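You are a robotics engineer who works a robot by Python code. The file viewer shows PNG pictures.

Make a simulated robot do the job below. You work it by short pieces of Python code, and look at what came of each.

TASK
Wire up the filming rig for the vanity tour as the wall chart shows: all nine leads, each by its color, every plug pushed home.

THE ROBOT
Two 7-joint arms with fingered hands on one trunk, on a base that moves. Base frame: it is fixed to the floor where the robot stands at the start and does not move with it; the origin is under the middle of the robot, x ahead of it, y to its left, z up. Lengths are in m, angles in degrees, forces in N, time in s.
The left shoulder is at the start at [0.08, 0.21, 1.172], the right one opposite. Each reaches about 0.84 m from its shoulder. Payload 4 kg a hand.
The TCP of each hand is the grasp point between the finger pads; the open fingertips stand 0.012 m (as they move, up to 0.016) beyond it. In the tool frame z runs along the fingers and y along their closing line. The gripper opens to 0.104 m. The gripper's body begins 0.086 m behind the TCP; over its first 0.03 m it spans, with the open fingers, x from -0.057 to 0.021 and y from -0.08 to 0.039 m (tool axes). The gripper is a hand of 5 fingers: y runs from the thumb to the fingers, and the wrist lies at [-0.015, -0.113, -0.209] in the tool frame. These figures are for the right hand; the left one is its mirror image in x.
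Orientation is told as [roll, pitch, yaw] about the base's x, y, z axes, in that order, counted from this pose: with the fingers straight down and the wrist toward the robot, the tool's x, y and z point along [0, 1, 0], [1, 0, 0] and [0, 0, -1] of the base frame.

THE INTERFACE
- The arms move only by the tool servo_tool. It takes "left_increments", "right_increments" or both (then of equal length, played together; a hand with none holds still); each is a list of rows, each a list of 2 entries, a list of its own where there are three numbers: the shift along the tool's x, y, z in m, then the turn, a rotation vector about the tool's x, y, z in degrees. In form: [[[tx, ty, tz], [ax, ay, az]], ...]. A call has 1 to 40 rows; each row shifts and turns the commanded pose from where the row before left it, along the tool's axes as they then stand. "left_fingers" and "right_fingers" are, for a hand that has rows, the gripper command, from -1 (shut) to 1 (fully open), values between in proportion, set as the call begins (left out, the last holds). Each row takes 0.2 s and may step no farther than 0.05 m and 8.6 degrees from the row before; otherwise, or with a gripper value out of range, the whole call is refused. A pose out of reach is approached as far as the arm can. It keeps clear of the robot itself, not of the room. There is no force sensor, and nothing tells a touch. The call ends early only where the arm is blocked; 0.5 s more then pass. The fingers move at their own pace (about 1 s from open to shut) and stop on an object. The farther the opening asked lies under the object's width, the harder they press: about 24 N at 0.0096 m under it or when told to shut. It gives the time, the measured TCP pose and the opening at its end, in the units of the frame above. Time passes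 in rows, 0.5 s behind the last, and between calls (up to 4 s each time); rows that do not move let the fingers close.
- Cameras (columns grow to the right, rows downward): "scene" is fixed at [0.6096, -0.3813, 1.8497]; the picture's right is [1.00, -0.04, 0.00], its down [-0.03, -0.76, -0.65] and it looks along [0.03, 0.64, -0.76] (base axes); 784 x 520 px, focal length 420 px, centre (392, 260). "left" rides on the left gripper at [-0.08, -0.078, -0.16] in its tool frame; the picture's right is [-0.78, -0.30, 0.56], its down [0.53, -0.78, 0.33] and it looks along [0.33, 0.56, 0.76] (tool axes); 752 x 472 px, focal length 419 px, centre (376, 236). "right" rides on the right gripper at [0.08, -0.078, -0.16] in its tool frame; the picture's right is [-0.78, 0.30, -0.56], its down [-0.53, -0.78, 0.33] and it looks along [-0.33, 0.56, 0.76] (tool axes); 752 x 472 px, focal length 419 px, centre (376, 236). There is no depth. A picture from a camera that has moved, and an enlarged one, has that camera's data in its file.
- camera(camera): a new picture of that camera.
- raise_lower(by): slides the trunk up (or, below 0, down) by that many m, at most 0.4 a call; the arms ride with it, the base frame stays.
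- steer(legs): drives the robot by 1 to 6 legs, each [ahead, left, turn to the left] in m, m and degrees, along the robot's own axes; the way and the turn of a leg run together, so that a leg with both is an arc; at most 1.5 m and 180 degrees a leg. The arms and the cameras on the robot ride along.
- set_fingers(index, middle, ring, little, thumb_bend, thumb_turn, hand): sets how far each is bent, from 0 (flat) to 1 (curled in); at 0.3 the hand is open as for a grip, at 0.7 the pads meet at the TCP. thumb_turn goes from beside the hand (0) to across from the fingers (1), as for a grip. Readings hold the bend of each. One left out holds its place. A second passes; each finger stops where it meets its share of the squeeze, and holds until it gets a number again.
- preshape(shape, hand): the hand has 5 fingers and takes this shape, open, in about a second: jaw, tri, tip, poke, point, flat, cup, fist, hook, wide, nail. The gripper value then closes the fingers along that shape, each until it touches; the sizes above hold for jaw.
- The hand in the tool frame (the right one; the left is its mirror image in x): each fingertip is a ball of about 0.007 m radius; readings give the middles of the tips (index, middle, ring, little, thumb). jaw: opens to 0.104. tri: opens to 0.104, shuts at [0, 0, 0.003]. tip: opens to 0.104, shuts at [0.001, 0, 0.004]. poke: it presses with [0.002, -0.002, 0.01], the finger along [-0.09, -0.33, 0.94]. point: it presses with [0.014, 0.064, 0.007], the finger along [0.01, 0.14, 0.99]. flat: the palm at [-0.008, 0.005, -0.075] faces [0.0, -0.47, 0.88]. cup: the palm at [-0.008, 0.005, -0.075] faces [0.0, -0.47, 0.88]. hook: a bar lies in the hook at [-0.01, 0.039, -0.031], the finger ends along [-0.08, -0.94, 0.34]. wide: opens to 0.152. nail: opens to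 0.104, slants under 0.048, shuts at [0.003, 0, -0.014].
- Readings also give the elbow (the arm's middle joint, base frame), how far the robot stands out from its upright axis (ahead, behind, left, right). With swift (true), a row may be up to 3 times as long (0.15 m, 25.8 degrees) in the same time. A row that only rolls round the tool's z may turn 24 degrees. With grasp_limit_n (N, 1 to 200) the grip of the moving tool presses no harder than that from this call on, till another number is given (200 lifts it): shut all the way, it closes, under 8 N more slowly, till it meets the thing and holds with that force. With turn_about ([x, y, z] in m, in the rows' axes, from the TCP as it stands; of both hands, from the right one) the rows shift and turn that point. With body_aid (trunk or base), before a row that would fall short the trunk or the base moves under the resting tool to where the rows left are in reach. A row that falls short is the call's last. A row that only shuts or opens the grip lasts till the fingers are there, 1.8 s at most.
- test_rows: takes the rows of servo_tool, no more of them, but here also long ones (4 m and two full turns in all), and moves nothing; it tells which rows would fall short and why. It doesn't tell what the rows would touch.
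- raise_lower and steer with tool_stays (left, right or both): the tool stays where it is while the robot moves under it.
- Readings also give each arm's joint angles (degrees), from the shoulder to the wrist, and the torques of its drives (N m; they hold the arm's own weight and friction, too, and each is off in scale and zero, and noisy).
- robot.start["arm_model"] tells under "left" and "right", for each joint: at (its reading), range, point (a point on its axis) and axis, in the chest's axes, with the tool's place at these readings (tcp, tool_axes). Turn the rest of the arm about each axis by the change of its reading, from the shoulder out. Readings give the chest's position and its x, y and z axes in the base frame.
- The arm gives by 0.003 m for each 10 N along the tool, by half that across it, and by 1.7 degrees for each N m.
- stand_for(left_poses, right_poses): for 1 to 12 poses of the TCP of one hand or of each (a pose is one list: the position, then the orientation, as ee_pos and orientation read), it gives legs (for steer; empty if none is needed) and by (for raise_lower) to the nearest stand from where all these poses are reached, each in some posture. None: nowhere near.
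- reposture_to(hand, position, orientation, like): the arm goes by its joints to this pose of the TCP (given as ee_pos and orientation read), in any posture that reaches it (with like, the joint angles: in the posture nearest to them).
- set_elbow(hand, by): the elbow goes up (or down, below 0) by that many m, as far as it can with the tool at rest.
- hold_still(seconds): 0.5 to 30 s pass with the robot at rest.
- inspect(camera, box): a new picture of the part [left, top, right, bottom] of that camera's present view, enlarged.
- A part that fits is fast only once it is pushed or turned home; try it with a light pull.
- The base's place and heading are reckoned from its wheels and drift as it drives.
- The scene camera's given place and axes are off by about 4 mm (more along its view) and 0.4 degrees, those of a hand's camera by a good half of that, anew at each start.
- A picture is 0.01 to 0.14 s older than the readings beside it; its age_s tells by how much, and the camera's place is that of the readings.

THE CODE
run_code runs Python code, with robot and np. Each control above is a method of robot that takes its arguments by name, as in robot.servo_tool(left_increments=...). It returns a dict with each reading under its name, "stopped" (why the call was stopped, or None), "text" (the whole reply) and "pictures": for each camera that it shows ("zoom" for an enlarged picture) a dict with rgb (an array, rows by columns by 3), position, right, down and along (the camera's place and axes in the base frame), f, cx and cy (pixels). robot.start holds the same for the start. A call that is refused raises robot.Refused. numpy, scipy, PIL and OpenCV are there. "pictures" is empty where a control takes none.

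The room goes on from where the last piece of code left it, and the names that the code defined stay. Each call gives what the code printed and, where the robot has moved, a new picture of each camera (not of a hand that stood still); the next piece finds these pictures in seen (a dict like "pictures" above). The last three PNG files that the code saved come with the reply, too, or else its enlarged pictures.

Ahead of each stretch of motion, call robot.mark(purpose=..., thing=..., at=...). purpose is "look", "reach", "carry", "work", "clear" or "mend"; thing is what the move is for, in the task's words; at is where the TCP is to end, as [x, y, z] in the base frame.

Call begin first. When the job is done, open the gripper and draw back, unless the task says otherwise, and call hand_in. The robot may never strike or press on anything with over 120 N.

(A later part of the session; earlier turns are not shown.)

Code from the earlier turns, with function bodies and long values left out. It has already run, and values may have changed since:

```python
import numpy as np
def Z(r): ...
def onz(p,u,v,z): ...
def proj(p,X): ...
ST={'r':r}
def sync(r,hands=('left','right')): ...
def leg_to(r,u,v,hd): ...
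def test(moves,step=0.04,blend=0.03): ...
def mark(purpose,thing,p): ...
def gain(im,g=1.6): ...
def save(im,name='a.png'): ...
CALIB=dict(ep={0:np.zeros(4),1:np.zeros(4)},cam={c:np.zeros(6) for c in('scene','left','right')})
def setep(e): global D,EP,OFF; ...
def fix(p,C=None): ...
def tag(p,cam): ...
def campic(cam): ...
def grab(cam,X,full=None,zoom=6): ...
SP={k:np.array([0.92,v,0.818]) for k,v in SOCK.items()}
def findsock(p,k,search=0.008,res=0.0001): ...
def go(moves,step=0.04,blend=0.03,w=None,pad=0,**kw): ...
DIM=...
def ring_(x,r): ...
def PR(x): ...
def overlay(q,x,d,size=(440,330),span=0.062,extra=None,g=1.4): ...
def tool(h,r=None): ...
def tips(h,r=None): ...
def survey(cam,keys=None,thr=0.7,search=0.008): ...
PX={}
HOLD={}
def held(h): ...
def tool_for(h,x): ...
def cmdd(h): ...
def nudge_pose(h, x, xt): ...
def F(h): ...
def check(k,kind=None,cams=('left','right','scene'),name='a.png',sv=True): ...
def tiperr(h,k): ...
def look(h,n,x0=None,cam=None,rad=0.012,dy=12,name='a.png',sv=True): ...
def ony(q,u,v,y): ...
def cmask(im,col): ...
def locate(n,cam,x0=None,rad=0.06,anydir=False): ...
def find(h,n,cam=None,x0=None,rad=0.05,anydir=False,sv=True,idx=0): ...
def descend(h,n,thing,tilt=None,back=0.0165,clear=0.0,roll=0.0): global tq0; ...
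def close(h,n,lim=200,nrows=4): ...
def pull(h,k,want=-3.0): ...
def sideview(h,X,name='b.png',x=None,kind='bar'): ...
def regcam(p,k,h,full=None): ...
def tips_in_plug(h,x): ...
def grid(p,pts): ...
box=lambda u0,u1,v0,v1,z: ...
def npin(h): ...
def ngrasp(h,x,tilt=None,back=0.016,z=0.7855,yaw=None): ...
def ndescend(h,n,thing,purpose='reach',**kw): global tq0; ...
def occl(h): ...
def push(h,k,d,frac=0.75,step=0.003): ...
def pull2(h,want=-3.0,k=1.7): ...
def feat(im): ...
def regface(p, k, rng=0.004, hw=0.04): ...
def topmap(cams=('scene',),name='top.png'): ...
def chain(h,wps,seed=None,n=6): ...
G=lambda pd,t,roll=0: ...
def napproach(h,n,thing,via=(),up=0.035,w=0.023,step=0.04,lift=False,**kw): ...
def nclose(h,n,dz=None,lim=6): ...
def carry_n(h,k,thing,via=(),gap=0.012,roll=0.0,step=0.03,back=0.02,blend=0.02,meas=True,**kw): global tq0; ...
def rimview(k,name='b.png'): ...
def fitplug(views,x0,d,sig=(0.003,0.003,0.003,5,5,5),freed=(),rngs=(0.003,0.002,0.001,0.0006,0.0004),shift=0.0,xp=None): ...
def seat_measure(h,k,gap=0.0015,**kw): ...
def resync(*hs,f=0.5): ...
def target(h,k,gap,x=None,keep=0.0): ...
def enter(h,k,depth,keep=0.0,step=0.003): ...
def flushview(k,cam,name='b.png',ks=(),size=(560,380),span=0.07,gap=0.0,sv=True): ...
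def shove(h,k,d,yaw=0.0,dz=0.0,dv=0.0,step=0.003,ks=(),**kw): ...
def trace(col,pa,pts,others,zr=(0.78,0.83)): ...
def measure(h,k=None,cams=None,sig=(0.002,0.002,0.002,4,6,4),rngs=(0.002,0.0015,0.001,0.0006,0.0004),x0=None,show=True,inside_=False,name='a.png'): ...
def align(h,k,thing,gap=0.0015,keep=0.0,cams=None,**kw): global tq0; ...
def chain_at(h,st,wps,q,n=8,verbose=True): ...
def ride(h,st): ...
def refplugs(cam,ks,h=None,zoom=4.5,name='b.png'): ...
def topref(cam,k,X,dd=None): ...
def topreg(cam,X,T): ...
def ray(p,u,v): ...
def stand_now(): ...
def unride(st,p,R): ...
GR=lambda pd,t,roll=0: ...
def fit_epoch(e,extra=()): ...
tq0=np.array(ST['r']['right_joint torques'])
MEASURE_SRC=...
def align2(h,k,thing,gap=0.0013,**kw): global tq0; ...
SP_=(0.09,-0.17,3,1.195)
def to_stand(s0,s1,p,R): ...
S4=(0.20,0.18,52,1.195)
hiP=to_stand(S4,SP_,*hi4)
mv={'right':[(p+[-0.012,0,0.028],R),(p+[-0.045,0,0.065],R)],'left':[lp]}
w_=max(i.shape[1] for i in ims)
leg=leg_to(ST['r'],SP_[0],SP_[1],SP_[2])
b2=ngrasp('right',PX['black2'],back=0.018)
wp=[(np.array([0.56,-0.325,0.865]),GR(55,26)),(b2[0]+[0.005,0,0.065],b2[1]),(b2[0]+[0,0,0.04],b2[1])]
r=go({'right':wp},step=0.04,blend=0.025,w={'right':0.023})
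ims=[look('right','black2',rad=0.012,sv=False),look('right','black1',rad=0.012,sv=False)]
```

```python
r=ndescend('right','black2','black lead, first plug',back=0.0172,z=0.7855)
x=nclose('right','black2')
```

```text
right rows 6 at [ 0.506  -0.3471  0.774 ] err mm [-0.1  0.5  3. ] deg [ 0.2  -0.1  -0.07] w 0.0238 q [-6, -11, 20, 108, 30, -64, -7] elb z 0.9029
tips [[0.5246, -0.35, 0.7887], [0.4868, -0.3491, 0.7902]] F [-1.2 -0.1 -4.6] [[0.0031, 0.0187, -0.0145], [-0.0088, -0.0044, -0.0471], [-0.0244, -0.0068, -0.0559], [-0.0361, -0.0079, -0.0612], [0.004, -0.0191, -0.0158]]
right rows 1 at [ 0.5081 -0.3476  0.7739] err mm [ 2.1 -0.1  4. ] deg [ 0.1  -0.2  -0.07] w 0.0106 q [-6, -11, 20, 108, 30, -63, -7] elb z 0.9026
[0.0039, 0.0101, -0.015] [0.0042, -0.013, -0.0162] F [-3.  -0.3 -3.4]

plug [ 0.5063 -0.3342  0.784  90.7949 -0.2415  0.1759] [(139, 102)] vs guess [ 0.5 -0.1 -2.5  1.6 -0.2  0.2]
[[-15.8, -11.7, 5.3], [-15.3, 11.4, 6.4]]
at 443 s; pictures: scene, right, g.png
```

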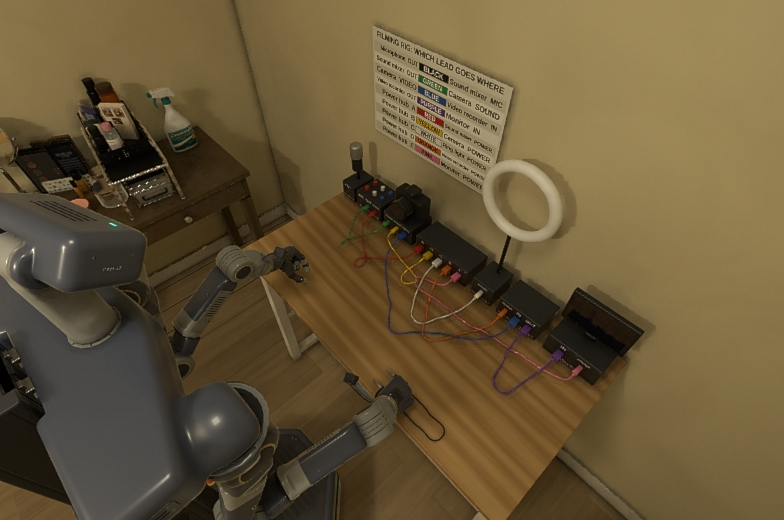

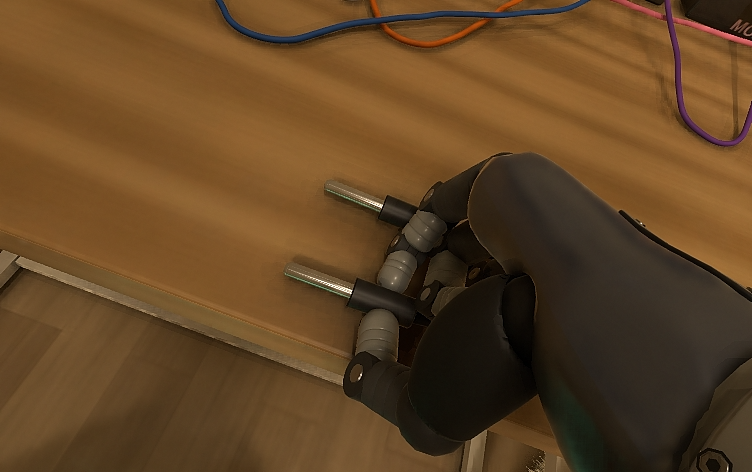

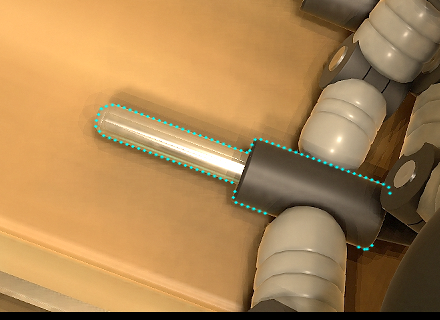

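```python
p,R=cmdd('right');g0=grab('right',ST['x'][:3],None,4)
r=go({'right':[(p-[0,0,0.002],R)]},w={'right':0.0},pad=2,grasp_limit_n=6);print(F('right'),tips('right')[[0,4]].round(4).tolist())
x=measure('right',None,cams=('right',),x0=np.r_[ST['x'][:2],0.7865,90.5,0,0],sig=(0.003,0.003,0.0002,4,1,1),rngs=(0.003,0.002,0.001,0.0006,0.0004),show=False);print(tips_in_plug('right',x))
g1_=grab('right',ST['x'][:3],None,4);save(np.hstack([gain(g0['rgb'],1.3),gain(g1_['rgb'],1.3)]),'a.png')
```

```text
right rows 1 at [ 0.5082 -0.3472  0.7741] err mm [2.2 0.4 6.2] deg [ 0.19 -0.4  -0.07] w 0.0095 q [-6, -11, 20, 108, 30, -63, -7] elb z 0.9045
[-3.2  0.6 -6.5] [[0.5185, -0.3487, 0.7886], [0.4951, -0.3492, 0.7906]]

plug [ 0.5059 -0.3333  0.7865 90.6975  0.0499  0.2181] [(140, 107)] vs guess [-0.4  0.9 -0.   0.2  0.   0.2]
[[-15.6 -12.4   2.2]
 [-15.8  11.    4.1]]
at 444 s; pictures: scene, a.png
```

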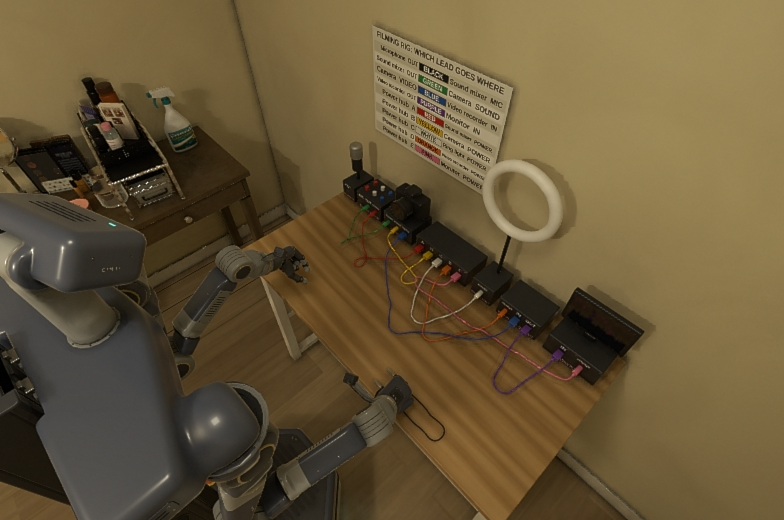

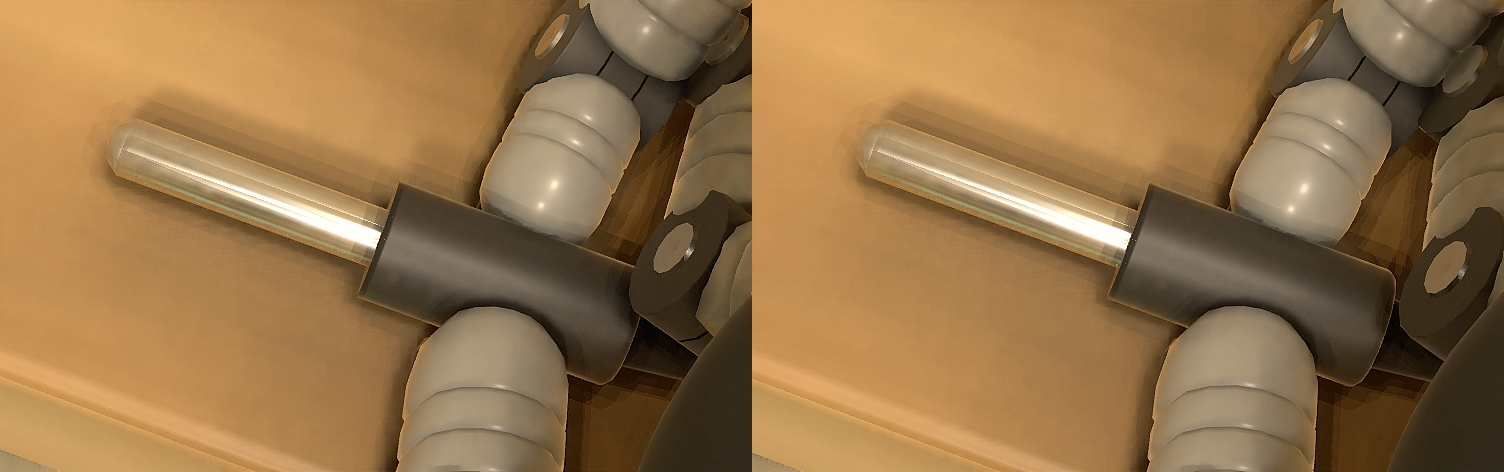

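```python
p,R=cmdd('right');mark('carry','black lead, plug to sound mixer MIC',SP['mixMIC']-[0.06,0,0.008])
r=go({'right':[(p+[0.001,0,0.015],R),(p+[0.008,-0.002,0.034],R)]},step=0.01,blend=0.005,w={'right':0.0},grasp_limit_n=12)
x=measure('right',None,cams=('right',),sig=(0.002,0.002,0.001,6,6,1),rngs=(0.003,0.002,0.001,0.0006,0.0004),name='g.png');print(tips_in_plug('right',x))
wpL=[(np.array([0.54,-0.375,0.885]),GR(75,28)),(np.array([0.60,-0.46,1.06]),GR(22,52)),(hiP[0]+[0.015,0,0],hiP[1])]
s=chain('right',wpL);t=test({'right':wpL},step=0.035)
```

```text
right rows 7 at [ 0.5136 -0.3492  0.8012] err mm [-0.4  0.3 -0.7] deg [ 0.1  -0.   -0.17] w 0.007 q [-5, -8, 21, 111, 29, -70, -5] elb z 0.899

plug [ 0.5126 -0.3368  0.8122 92.9261  2.3107  0.0821] [(138, 114)] vs guess [ 1.2 -1.6 -1.4  2.3  2.3 -0.5]
[[-15.2  -9.9   3.2]
 [-14.1  12.6   4.9]]
[ 0.54  -0.375  0.885] [ -2.   2.  23. 119.  24. -82.  11.] 0.0 elb [ 0.17 -0.37  0.89] wr [ 0.4  -0.45  1.06]
[ 0.6  -0.46  1.06] [ -7.  23.  22. 128. -14. -88.  63.] 0.0 elb [ 0.27 -0.36  0.91] wr [ 0.4  -0.42  1.18]
[ 0.604 -0.531  1.27 ] [-12.  55.   8. 111. -72. -89.  94.] 0.0 elb [ 0.4  -0.32  1.01] wr [ 0.46 -0.34  1.3 ]
22 rows: every row is in reach
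right fingertips at the last pose, as now bent (base frame): [[0.794, -0.022, 1.275], [0.746, -0.024, 1.274], [0.736, -0.025, 1.258], [0.729, -0.027, 1.248], [0.786, -0.001, 1.276]]
at 446 s; pictures: scene, right, g.png
```

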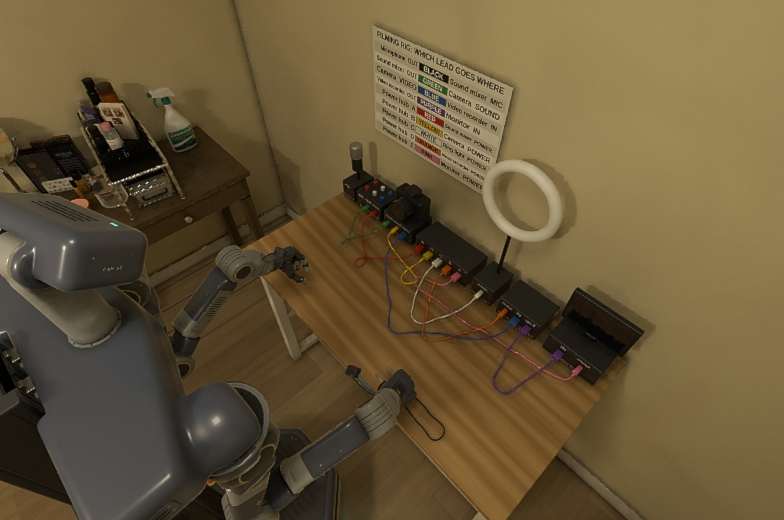

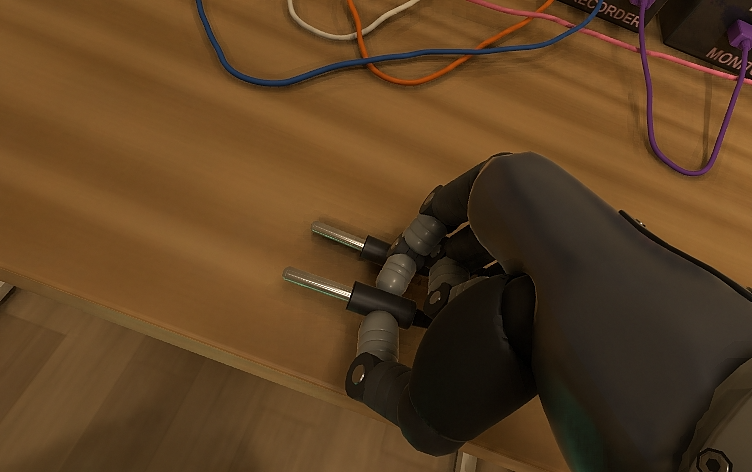

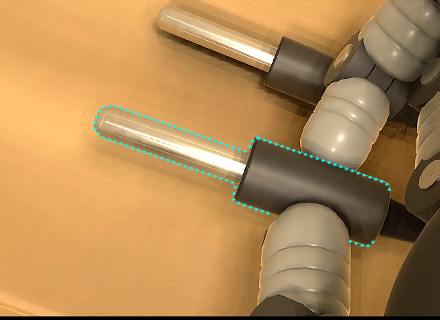

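```python
r=go({'right':wpL},step=0.035,blend=0.04,pad=1,w={'right':0.0},grasp_limit_n=14)
x=measure('right',None,cams=('right',),sig=(0.002,0.002,0.002,8,8,1),rngs=(0.004,0.003,0.002,0.001,0.0006,0.0004),name='g.png');print(tips_in_plug('right',x))
g=Z(robot.inspect(camera='scene',box=[330,280,600,460]));save(gain(g['rgb'],1.3),'a.png')
```

```text
right rows 22 at [ 0.6043 -0.531   1.2705] err mm [ 0.  -0.1  0.5] deg [-0.08 -0.18 -0.01] w 0.0071 q [-13, 55, 9, 112, -72, -88, 94] elb z 1.0028

plug [  0.6059  -0.5317   1.2871 -26.67    51.8154  -5.6977] [(139, 129)] vs guess [  3.1  -2.6   0.2 -10.1  -6.4   0.4]
[[-17.2 -10.5   3.5]
 [-18.3  11.2   7.8]]
at 452 s; pictures: scene, right, g.png, a.png
```

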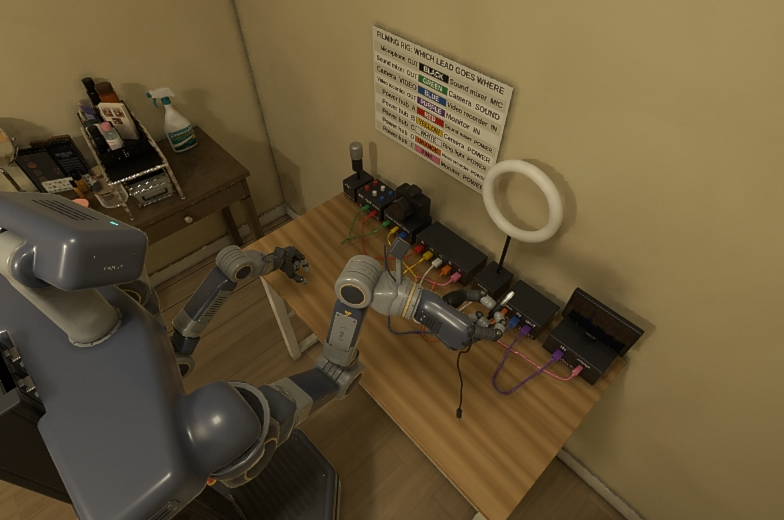

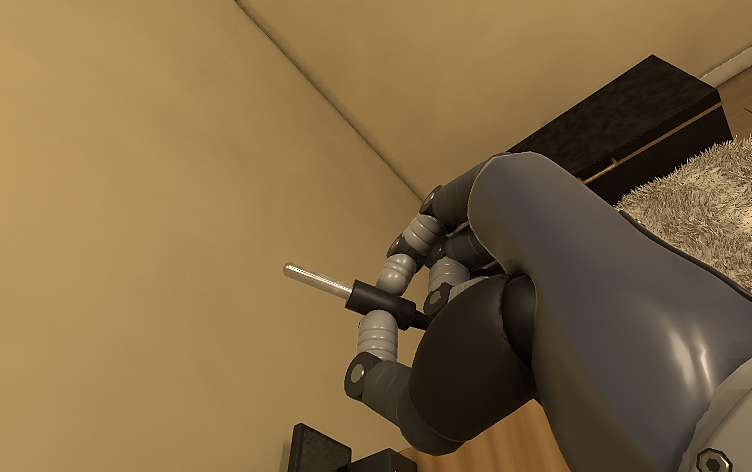

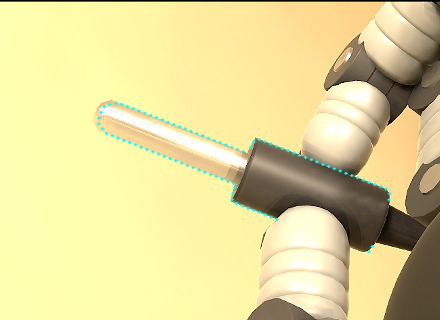

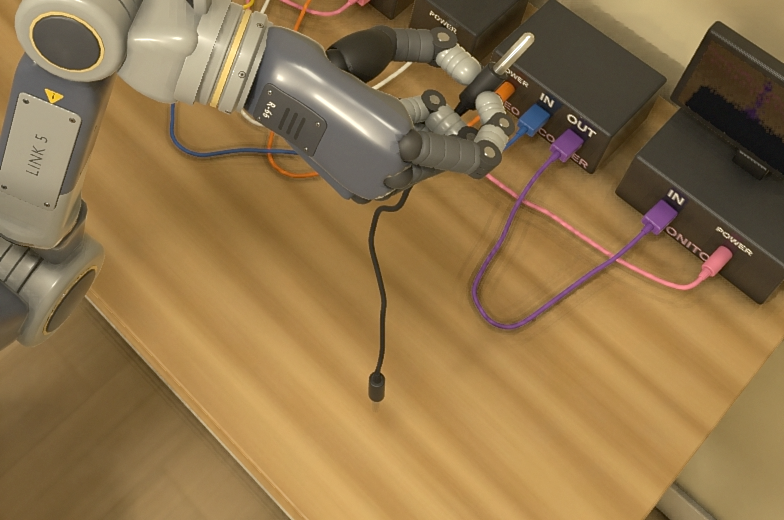

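```python
q=fix(tag(g,'scene'))
for uv in [(376,407),(376,375)]:
    print([onz(q,*uv,z).round(3).tolist() for z in (0.83,0.86,0.89,0.92)])
print(x[:3]+PR(x)@[-0.06,0,0])
s0=stand_now();print(to_stand(s0,S4,*tool('right'))[0],to_stand(s0,S4,*tool('left'))[0])
```

```text
[[0.575, -0.537, 0.83], [0.564, -0.541, 0.86], [0.554, -0.546, 0.89], [0.543, -0.55, 0.92]]
[[0.595, -0.519, 0.83], [0.584, -0.524, 0.86], [0.573, -0.529, 0.89], [0.561, -0.534, 0.92]]
[ 0.5728 -0.515   1.2399]
[0.8061 0.3361 1.2705] [0.3451 0.6468 0.9096]
at 452 s; pictures: none, as the robot has not moved
```

```python
leg=leg_to(ST['r'],S4[0],S4[1],S4[2]);print(leg)
mark('carry','black lead, plug to sound mixer MIC',SP['mixMIC']-[0.06,0,0.008])
r=robot.steer(legs=[leg]);print(r['stopped']);sync(r);print(stand_now())
CALIB['ep'][5]=CALIB['ep'][4].copy();setep(5)
print(tool('right')[0],tool('left')[0])
```

```text
[0.2689, 0.2735, 49.1]
None
(np.float64(0.19196837769474828), np.float64(0.17817377801702358), np.float64(53.003167013015734), 1.1942)
[0.8002 0.3487 1.269 ] [0.333  0.6527 0.9104]
at 455 s; pictures: scene, right, left
```

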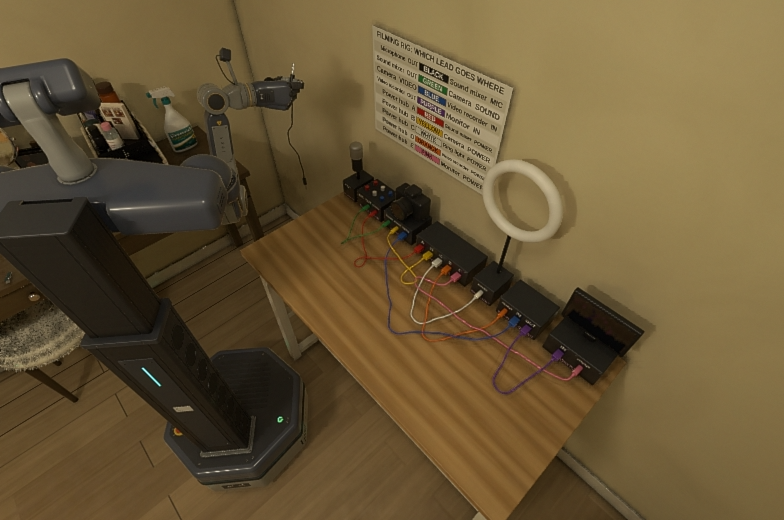

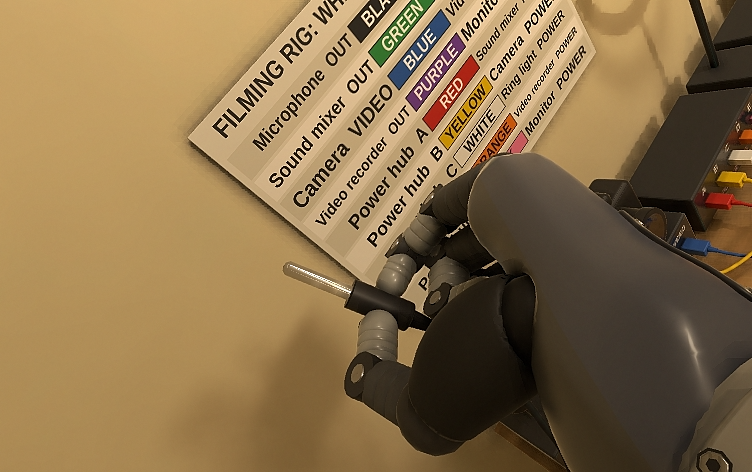

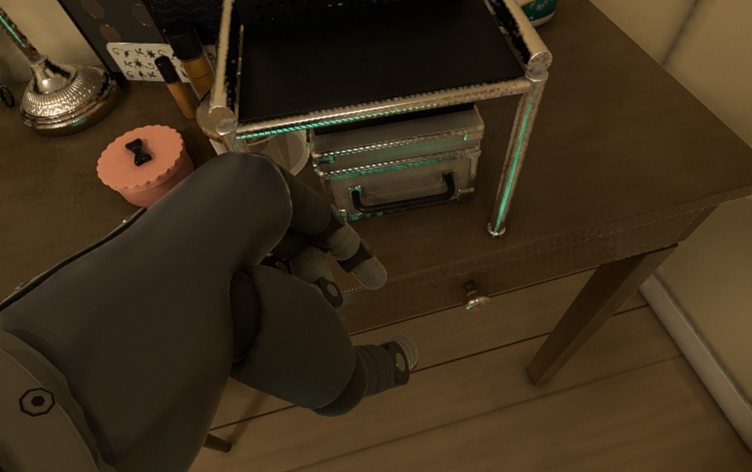

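```python
g=grab('right',SP['B'],None,4);print(regface(g,'B',0.012,hw=0.06))
xs=held('right');g=grab('scene',xs[:3],None,6)
x2,_,info,qq=fitplug([g],xs,DIM['big'],sig=(0.008,0.008,0.0015,3,3,1),rngs=(0.012,0.008,0.004,0.002,0.001,0.0006));print(((x2-xs)[:3]*1000).round(1),info)
a=overlay(qq[0],x2,DIM['big'],(400,520),0.09,None,1.5)
g=Z(robot.inspect(camera='scene',box=[230,60,440,260]));save(np.hstack([gain(g['rgb'],1.3),a]),'a.png');GS=tag(g,'scene')
```

```text
(array([-0.0067, -0.0016,  0.0013]), 0.6752468347549438)
[-3.9 -1.  -0.9] [(168, 86)]
at 458 s; pictures: a.png
```

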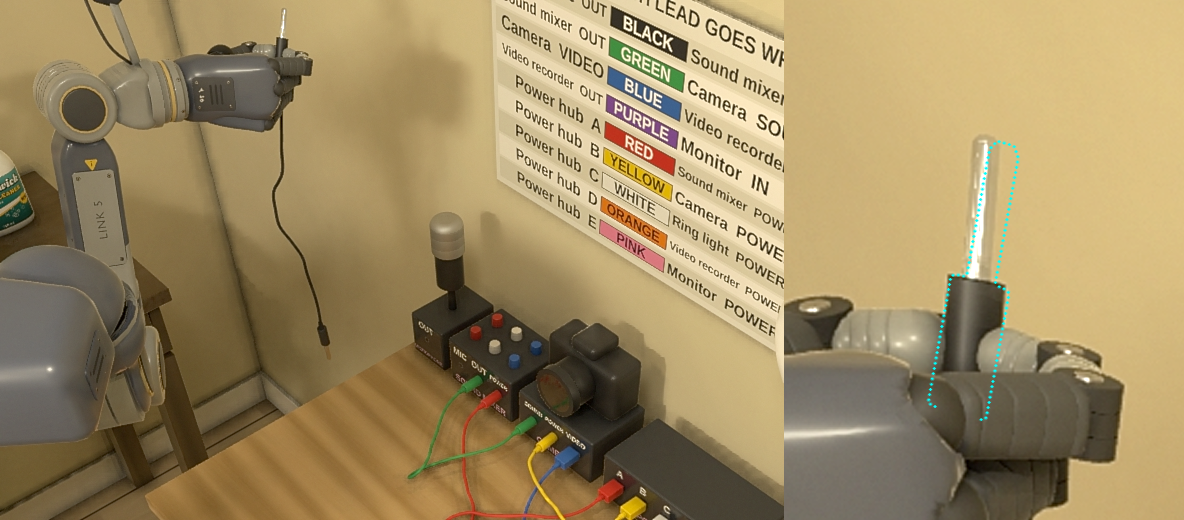

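```python
q=fix(GS)
for uv in [(327,358),(321,325)]: print([onz(q,*uv,z).round(3).tolist() for z in (0.82,0.85,0.88,0.91)])
print(xs[:3]+PR(xs)@[-0.06,0,0])
CALIB['ep'][5][0]+=0
lay=[(np.array([0.815,0.305,1.245]),GR(22,76)),(np.array([0.82,0.295,1.19]),GR(18,71)),(np.array([0.785,0.245,1.11]),GR(8,59)),(np.array([0.77,0.21,0.97]),GR(2,42,-6)),(np.array([0.81,0.226,0.845]),GR(0,25,-18))]
s=chain('right',lay+[(np.array([0.865,0.234,0.806]),GR(0,22,-22)),(np.array([0.912,0.234,0.806]),GR(-2,22,-22))])
t=test({'right':lay+[(np.array([0.865,0.234,0.806]),GR(0,22,-22)),(np.array([0.912,0.234,0.806]),GR(-2,22,-22))]},step=0.03)
save(np.zeros((8,8,3),np.uint8),'a.png')
```

```text
[[0.791, 0.373, 0.82], [0.774, 0.342, 0.85], [0.757, 0.312, 0.88], [0.74, 0.281, 0.91]]
[[0.827, 0.438, 0.82], [0.809, 0.405, 0.85], [0.791, 0.372, 0.88], [0.773, 0.34, 0.91]]
[0.7677 0.3347 1.2384]
[0.815 0.305 1.245] [ -9.  51.  12. 115. -70. -87.  92.] 0.0001 elb [0.51 0.31 0.99] wr [0.58 0.33 1.28]
[0.82  0.295 1.19 ] [-10.  44.  14. 114. -72. -89.  97.] 0.0002 elb [0.49 0.29 0.96] wr [0.59 0.34 1.24]
[0.785 0.245 1.11 ] [ -12.   35.   17.  118.  -78. -100.   99.] 0.0 elb [0.47 0.26 0.94] wr [0.58 0.33 1.2 ]
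[0.77 0.21 0.97] [ -13.   20.   28.  116.  -62. -107.  109.] 0.0 elb [0.44 0.2  0.91] wr [0.62 0.3  1.13]
[0.81  0.226 0.845] [ -5.  23.  38.  97. -41. -99. 110.] 0.0 elb [0.45 0.21 0.91] wr [0.71 0.28 1.05]
[0.865 0.234 0.806] [  3.  31.  40.  81. -38. -89. 107.] 0.0 elb [0.49 0.23 0.93] wr [0.77 0.27 1.02]
[0.912 0.234 0.806] [ 10.  39.  39.  68. -42. -85. 109.] 0.0 elb [0.53 0.25 0.95] wr [0.82 0.27 1.02]
23 rows: every row is in reach
right fingertips at the last pose, as now bent (base frame): [[0.542, 0.757, 0.816], [0.523, 0.737, 0.854], [0.506, 0.726, 0.854], [0.497, 0.719, 0.856], [0.528, 0.772, 0.825]]
at 458 s; pictures: scene, a.png
```

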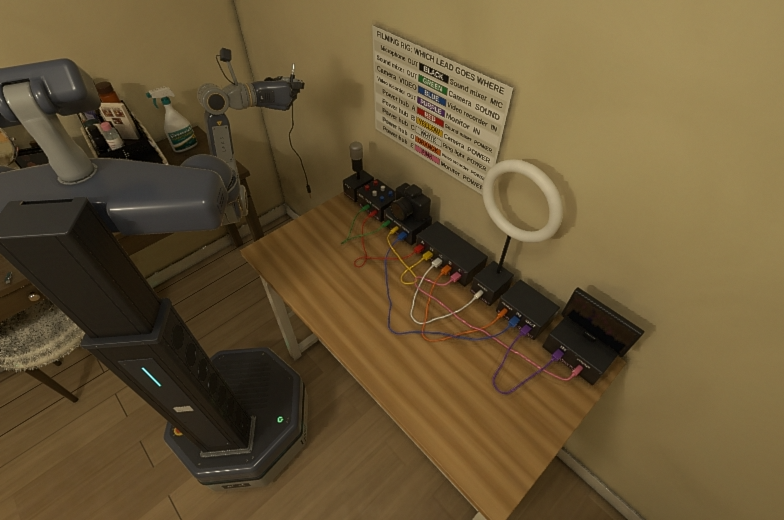

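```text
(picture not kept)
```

```python
lay=[(np.array([0.815,0.297,1.245]),GR(22,76)),(np.array([0.82,0.283,1.19]),GR(18,71)),(np.array([0.785,0.24,1.11]),GR(8,59)),(np.array([0.765,0.21,0.97]),GR(2,42,-6)),(np.array([0.785,0.22,0.89]),GR(0,30,-14))]
r=go({'right':lay},step=0.026,blend=0.025,pad=0)
x=measure('right',None,cams=('right',),sig=(0.002,0.002,0.002,8,8,1),rngs=(0.004,0.003,0.002,0.001,0.0006,0.0004),name='g.png');print(tips_in_plug('right',x))
g=grab('scene',np.array([0.8,0.25,0.82]),None,5);save(gain(g['rgb'],1.3),'a.png')
```

```text
right rows 20 at [0.7844 0.2193 0.8896] err mm [-0.6 -0.7 -0.4] deg [ 0.2   0.1  -0.09] w 0.007 q [-9, 20, 34, 107, -47, -105, 111] elb z 0.91

plug [ 0.7971  0.2172  0.9037 -4.7191 11.046   6.5465] [(139, 109)] vs guess [-0.9  0.2  4.6 -2.1  8.   0. ]
[[-16.6 -12.3  -0. ]
 [-16.   10.5   5.7]]
at 464 s; pictures: scene, right, g.png, a.png
```

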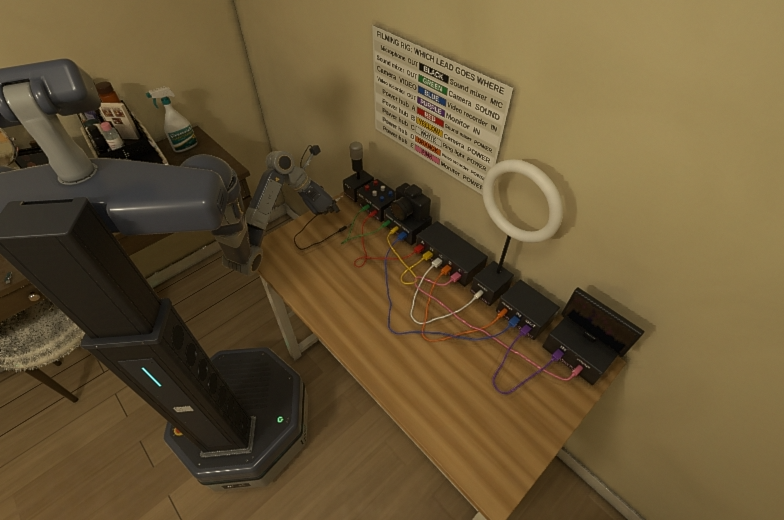

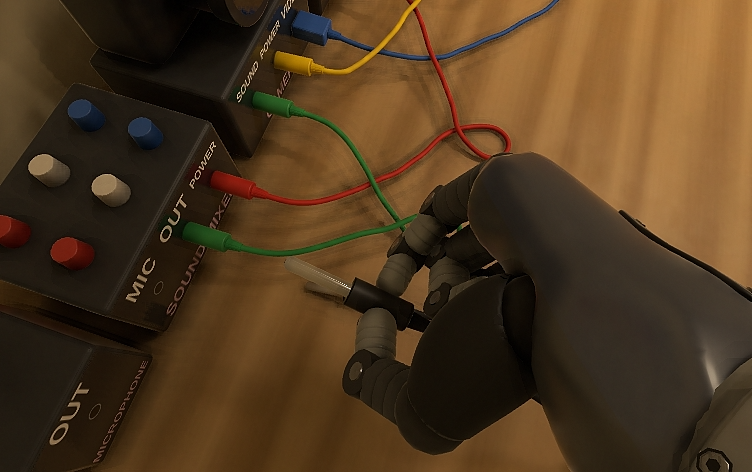

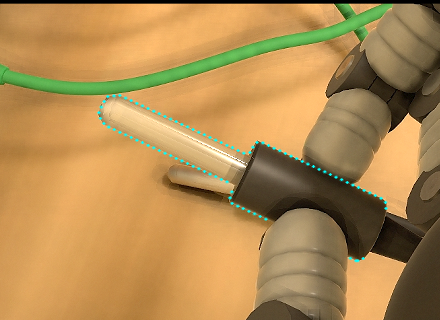

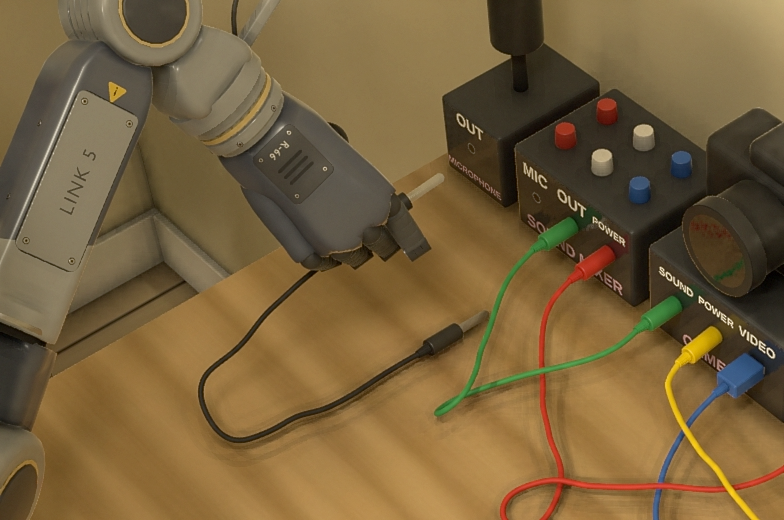

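```python
survey('right',['mic','mixMIC'],0.6,0.015)
full=campic('right');ex=[]
for k in ('mixMIC','mixPWR','camSND'):
    g=grab('right',SP[k],full,4);dd,sc=regface(g,k,0.01);print(k,dd,round(sc,2))
    if sc>0.6:
        q=fix(g);ex.append(({a:b for a,b in g.items() if a!='rgb'},SP[k],proj(dict(q,position=q['position']+dd),SP[k])))
fit_epoch(5,ex);sync(ST['r'])
gs=grab('scene',SP['mic'],None,6)
for k in ('mic','mixMIC'): print('scene',k,findsock(grab('scene',SP[k],None,6),k,0.006)[:2])
x=measure('right',None,cams=('right','scene'),sig=(0.003,0.003,0.003,6,8,1),rngs=(0.004,0.003,0.002,0.001,0.0006,0.0004));print(tips_in_plug('right',x))
```

```text
right [('mic', [2.64, 0.63], 0.87), ('mixMIC', [2.69, 0.82], 0.88)]
mixMIC [-0.0013 -0.0023  0.0008] 0.81
mixPWR [-0.001  -0.0022  0.    ] 0.79
camSND [-0.0017 -0.0017  0.0013] 0.7
epoch 5 [-2.1 -1.9 -0.3  5.8] res mm [-0.03, -0.3, -0.14, -0.17, 0.14, 0.24, 0.02, 0.3, 0.01, -0.02]
scene mic (array([ 0.    , -0.0002, -0.    ]), 0.850619912147522)
scene mixMIC (array([ 0.    , -0.0002,  0.    ]), 0.8651707768440247)

plug [ 0.7959  0.2161  0.9046 -1.5852 12.0691  6.6611] [(139, 126), (137, 102)] vs guess [-0.5  1.2  1.   3.2  1.   0.1]
[[-17.  -12.7  -0.6]
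 [-15.   10.2   4.8]]
at 468 s; pictures: a.png
```

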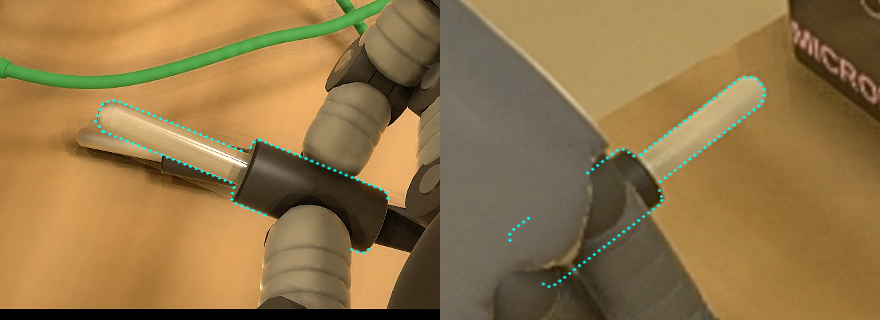

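```python
MEASURE_SRC=MEASURE_SRC.replace("p['occ']=occl(h);q=fix(p)","p['occ']=occl(h);q=fix(p)\n        if c=='scene' and kind=='big':p['occ']=p['occ']+[x0[:3]+np.vstack([ring_(-0.012,0.011),ring_(-0.04,0.011)])@PR(x0).T]")
exec(MEASURE_SRC);print(ring_(-0.012,0.011)[:3])
xt=np.r_[SP['mic']-[0.0375,0,0],0,0,0.];p_,R_=tool_for('right',xt);print(p_,R_[:,2])
via=[(np.array([0.815,0.275,0.85]),GR(1,23,-6))]
s=chain('right',via+[(p_,GR(0,18,-2)),(p_+[0.045,0,0],GR(-1,18,-2))])
t=test({'right':via+[(p_,GR(0,18,-2)),(p_+[0.045,0,0],GR(-1,18,-2))]})
save(np.zeros((8,8,3),np.uint8),'a.png')
```

```text
[[-0.012   0.011   0.    ]
 [-0.012   0.0108  0.0021]
 [-0.012   0.0102  0.0042]]
[0.8675 0.308  0.8076] [ 0.3067  0.1156 -0.9448]
[0.815 0.275 0.85 ] [  -7.   32.   31.   82.  -55. -103.  114.] 0.0 elb [0.47 0.24 0.93] wr [0.72 0.37 1.05]
[0.867 0.308 0.808] [  1.  45.  30.  53. -59. -96. 122.] 0.0 elb [0.52 0.28 0.97] wr [0.79 0.41 1.01]
[0.912 0.308 0.808] [  8.  54.  29.  37. -61. -91. 125.] 0.0 elb [0.57 0.28 1.  ] wr [0.84 0.42 1.01]
8 rows: every row is in reach
right fingertips at the last pose, as now bent (base frame): [[0.492, 0.82, 0.822], [0.465, 0.812, 0.861], [0.449, 0.801, 0.862], [0.439, 0.794, 0.864], [0.476, 0.837, 0.824]]
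at 468 s; pictures: scene, a.png
```

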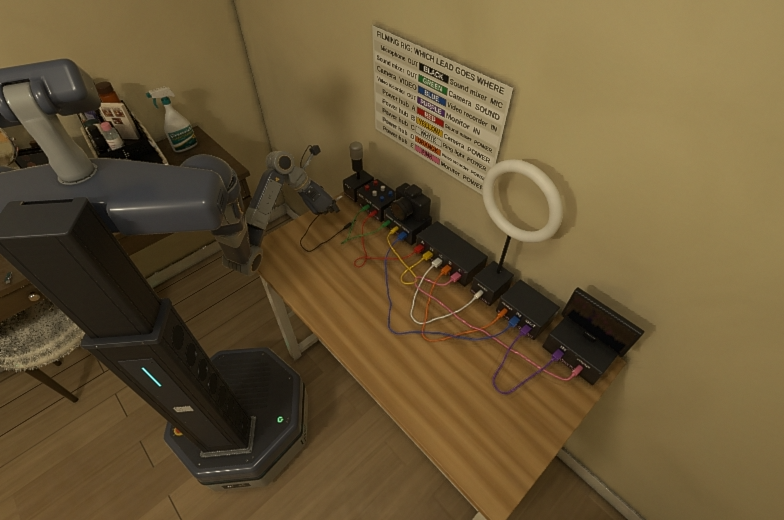

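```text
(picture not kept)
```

```python
carry_n('right','mic','black lead, plug to microphone OUT',via=via,gap=0.009,roll=2,back=0.014,step=0.028,meas=False,w={'right':0.0},grasp_limit_n=15)
x=measure('right','mic',cams=('right','scene'),sig=(0.003,0.003,0.003,6,6,1),rngs=(0.004,0.003,0.002,0.001,0.0006,0.0004));print(tips_in_plug('right',x))
```

```text
to [0.8665 0.3069 0.8077] y axis [-0.0288 -0.999  -0.0349] z axis [ 0.3067  0.0244 -0.9515]
right rows 8 at [0.8652 0.3075 0.8074] err mm [-1.2  0.6 -0.3] deg [-0.1  -0.19  0.02] w 0.0071 q [1, 45, 30, 53, -59, -97, 123] elb z 0.9683
 right reg [ 0.8 -1.1] mm (rim 0.83) scene reg [0.2 0.1] mm (rim 0.85)
plug [ 0.8822  0.3087  0.8194 -2.5981  0.9281 -5.597 ] [(139, 109), (100, 68)] vs guess [ 1.9 -0.8 -0.  -2.6  0.7  0. ]
  tip - socket mm [-8.34 -1.51  0.2 ] body gap 37.81
[[-17.2 -11.3   2.1]
 [-17.4  10.2   5. ]]
at 471 s; pictures: scene, right, a.png
```

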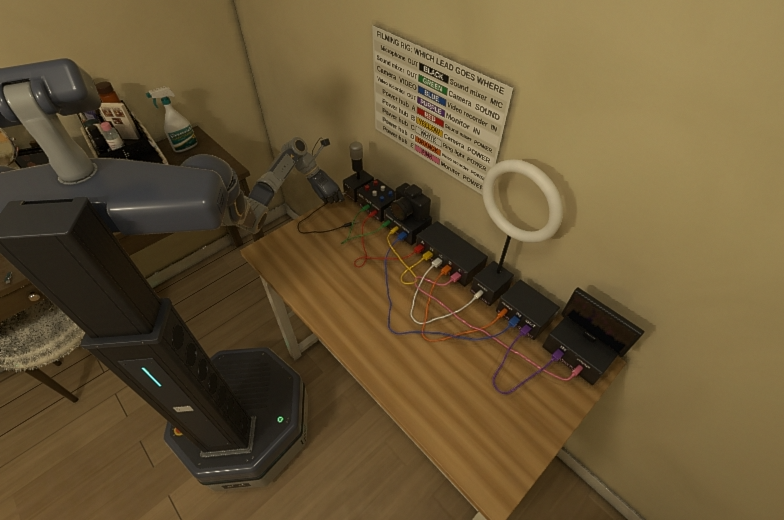

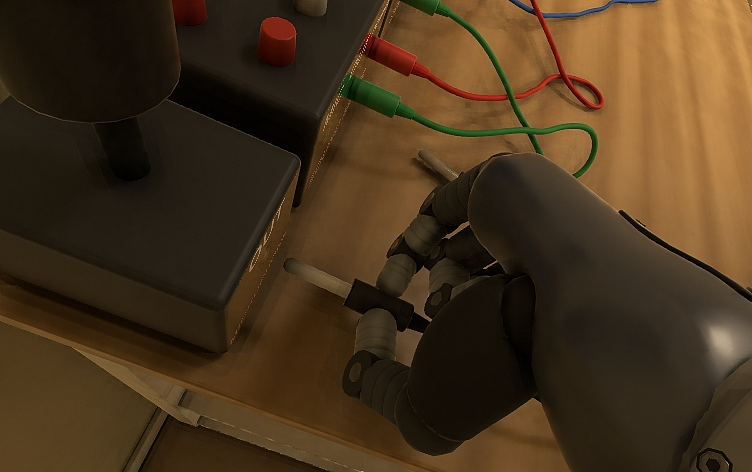

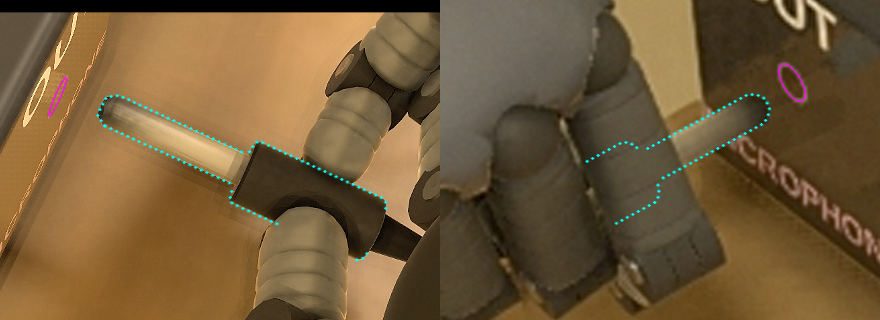

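```python
MEASURE_SRC=MEASURE_SRC.replace("ring_(-0.012,0.011),ring_(-0.04,0.011)","ring_(SMASK,0.009),ring_(-0.04,0.011)");SMASK=0.003;exec(MEASURE_SRC)
x=measure('right','mic',cams=('right','scene'),sig=(0.002,0.002,0.002,3,3,1),rngs=(0.001,0.0006,0.0004),show=False)
def align3(h,k,thing,gap,cams,**kw):
    global tq0
    x=ST['x'];x0=target(h,k,gap);wp=[nudge_pose(h,x,x0)]
    mark('work',thing,wp[-1][0]+[gap+DIM[HOLD[h][2]]['tl'],0,0])
    r=go({h:wp},step=0.008,pad=2,blend=0.003,**kw);tq0=np.array(r[h+'_joint torques'])
    x=measure(h,k,x0=x0,cams=cams,sig=(0.002,0.002,0.002,3,3,1),rngs=(0.003,0.002,0.001,0.0006,0.0004));print(tips_in_plug(h,x).tolist());return x
x=align3('right','mic','black lead, plug into microphone OUT',0.0022,('right','scene'))
```

```text
right reg [ 0.8 -1.1] mm (rim 0.83) scene reg [0.2 0.1] mm (rim 0.85)
plug [ 0.8822  0.3086  0.8194 -2.5813  0.9619 -5.5778] [(139, 109), (59, 59)] vs guess [ 0. -0. -0.  0.  0.  0.]
  tip - socket mm [-8.34 -1.53  0.17] body gap 37.8
right rows 5 at [0.8727 0.3055 0.8076] err mm [ 0.2 -0.8 -0.7] deg [-0.11 -0.15  0.07] w 0.0072 q [2, 45, 29, 53, -59, -96, 120] elb z 0.9705
 right reg [ 0.1 -1. ] mm (face 0.75) scene reg [0. 0.] mm (fixed)
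plug [ 0.8883  0.3087  0.8184 -0.3399 -0.5936 -5.5705] [(138, 102), (57, 54)] vs guess [-0.  -0.1 -1.3 -0.3 -0.6  0. ]
  tip - socket mm [-2.23 -0.31 -1.64] body gap 31.72
[[-15.7, -12.7, 2.8], [-16.0, 8.8, 5.7]]
at 472 s; pictures: scene, right, a.png
```

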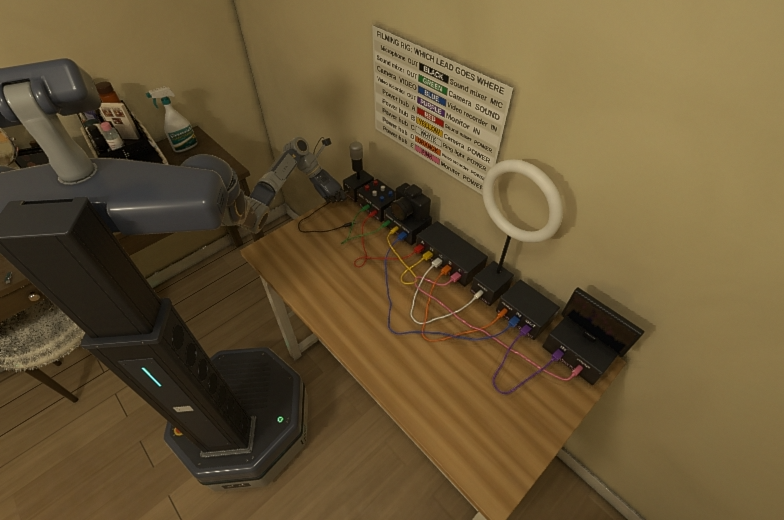

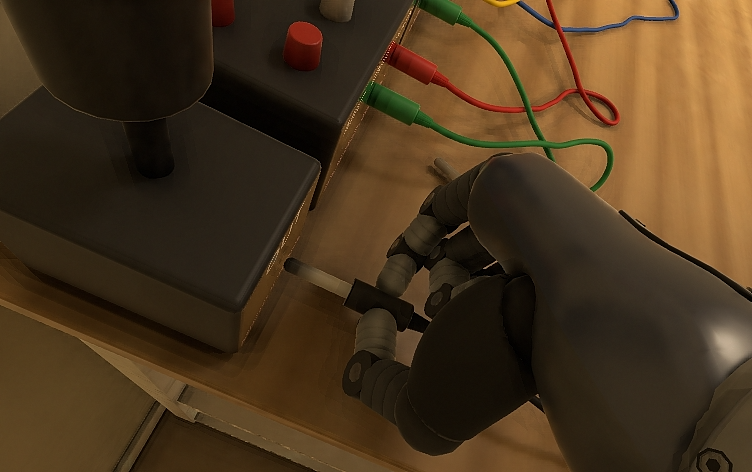

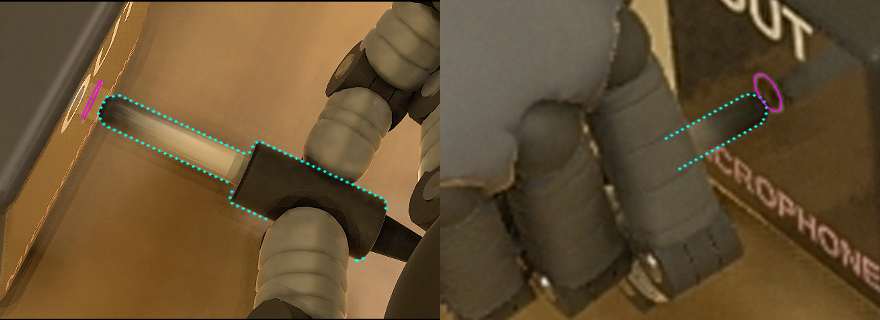

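```python
def enter2(h,k,depth,cams,step=0.003,dz=0.0):
    x=ST['x'];g=-tiperr(h,k)[0]*0.001
    wp=[nudge_pose(h,x,target(h,k,max(g-0.0007,0.0005))),nudge_pose(h,x,target(h,k,-depth))];wp=[(p+[0,0,dz],R) for p,R in wp]
    r=go({h:[wp[0]]},step=step,pad=1)
    x=measure(h,k,x0=target(h,k,g-0.0007),cams=cams,sig=(0.002,0.002,0.002,3,3,1),rngs=(0.002,0.001,0.0006,0.0004));e=tiperr(h,k)
    if np.hypot(e[1],e[2])>1.1: return x
    r=go({h:[nudge_pose(h,x,target(h,k,0.0003)),nudge_pose(h,x,target(h,k,-depth))]},step=step,blend=0.0005,pad=1);print('F',F(h))
    x=measure(h,k,x0=target(h,k,-depth*0.7),cams=cams,inside_=True,name='b.png',sig=(0.003,0.001,0.001,4,4,1),rngs=(0.003,0.002,0.001,0.0006,0.0004));print(tips_in_plug(h,x).tolist());return x
x=enter2('right','mic',0.006,('right','scene'))
```

```text
right rows 2 at [0.873  0.3066 0.8092] err mm [-0.3  0.2 -0.3] deg [-0.1   0.04  0.02] w 0.0072 q [2, 45, 29, 53, -59, -96, 120] elb z 0.9709
 right reg [ 0.4 -0.9] mm (face 0.80) scene reg [0. 0.] mm (fixed)
plug [ 0.8893  0.3089  0.8194  0.0724  0.2018 -5.5751] [(139, 109), (58, 45)] vs guess [ 0.3  0.1 -0.3  0.1  0.2 -0. ]
  tip - socket mm [-1.2   0.12 -0.19] body gap 30.7
right rows 5 at [0.8785 0.3059 0.8109] err mm [-2.  -0.4  1. ] deg [-0.1  -0.16  0.09] w 0.0072 q [3, 46, 29, 52, -59, -95, 120] elb z 0.971
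F [ 0.4 -0.1 -0. ]
 right reg [ 1.6 -0.8] mm (face 0.72) scene reg [0. 0.] mm (fixed)
plug [ 0.8948  0.3079  0.8179  3.1648  4.0794 -5.4622] [(117, 81), (37, 25)] vs guess [ 0.1 -0.9 -1.8  3.2  4.1  0.1]
  tip - socket mm [4.14 0.7  0.34] body gap 25.24
[[-16.5, -11.0, 8.1], [-15.5, 10.5, 10.9]]
at 474 s; pictures: scene, right, a.png, b.png
```

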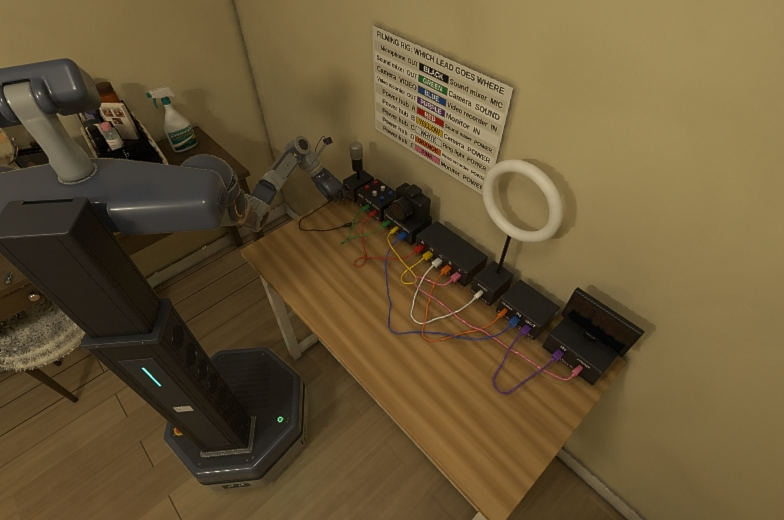

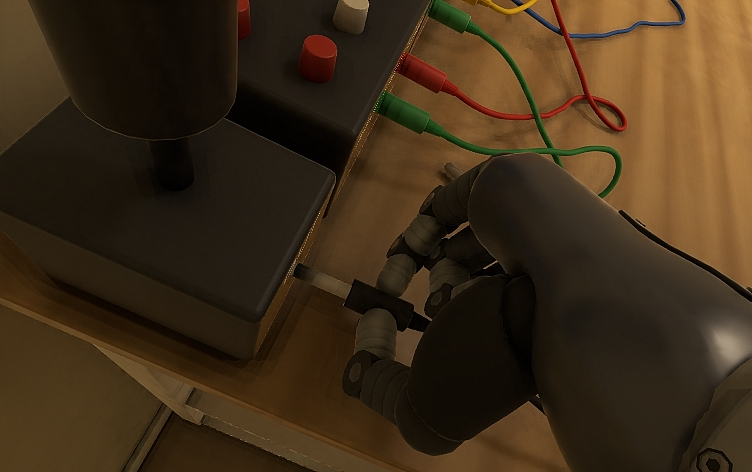

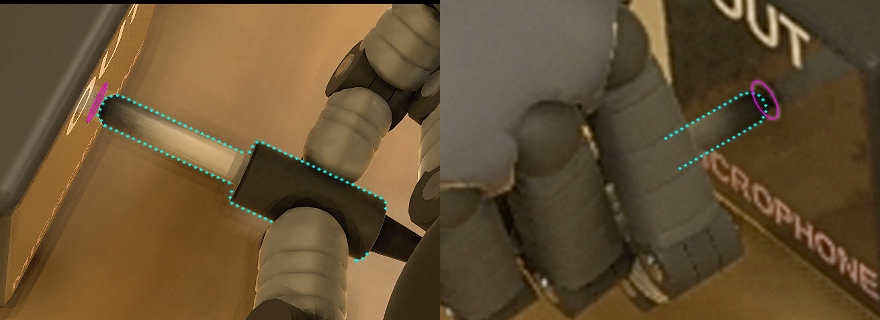

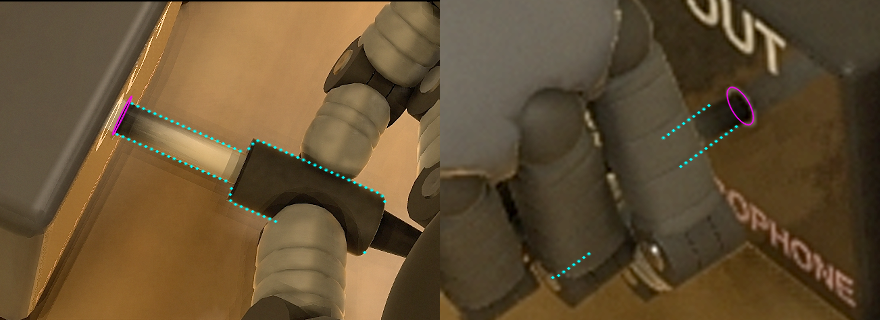

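```python
p,R=cmdd('right')
r=go({'right':[(p+[0.018,0,-0.0003],R)]},step=0.005,pad=1);print('F',F('right'))
x=measure('right','mic',x0=np.r_[SP['mic']-[0.007,0,0],0,0,-5],cams=('right',),inside_=True,sig=(0.003,0.0004,0.0003,3,1,1),rngs=(0.003,0.002,0.001,0.0006,0.0004));print(tips_in_plug('right',x).tolist())
```

```text
right rows 7 at [0.8975 0.3061 0.8099] err mm [-1.  -0.2  0.3] deg [-0.1  -0.16  0.09] w 0.0058 q [5, 49, 28, 46, -60, -93, 120] elb z 0.9854
F [ 4.4 -0.6 -0.5]
 right reg None mm (none)
plug [ 0.912   0.3086  0.8196  0.4089  0.1723 -4.8205] [(72, 45)] vs guess [-1.  -0.2 -0.1  0.4  0.2  0.2]
  tip - socket mm [21.51 -0.01  0.  ] body gap 7.99
[[-15.5, -12.1, 2.7], [-18.1, 9.0, 5.8]]
at 476 s; pictures: scene, right, a.png
```

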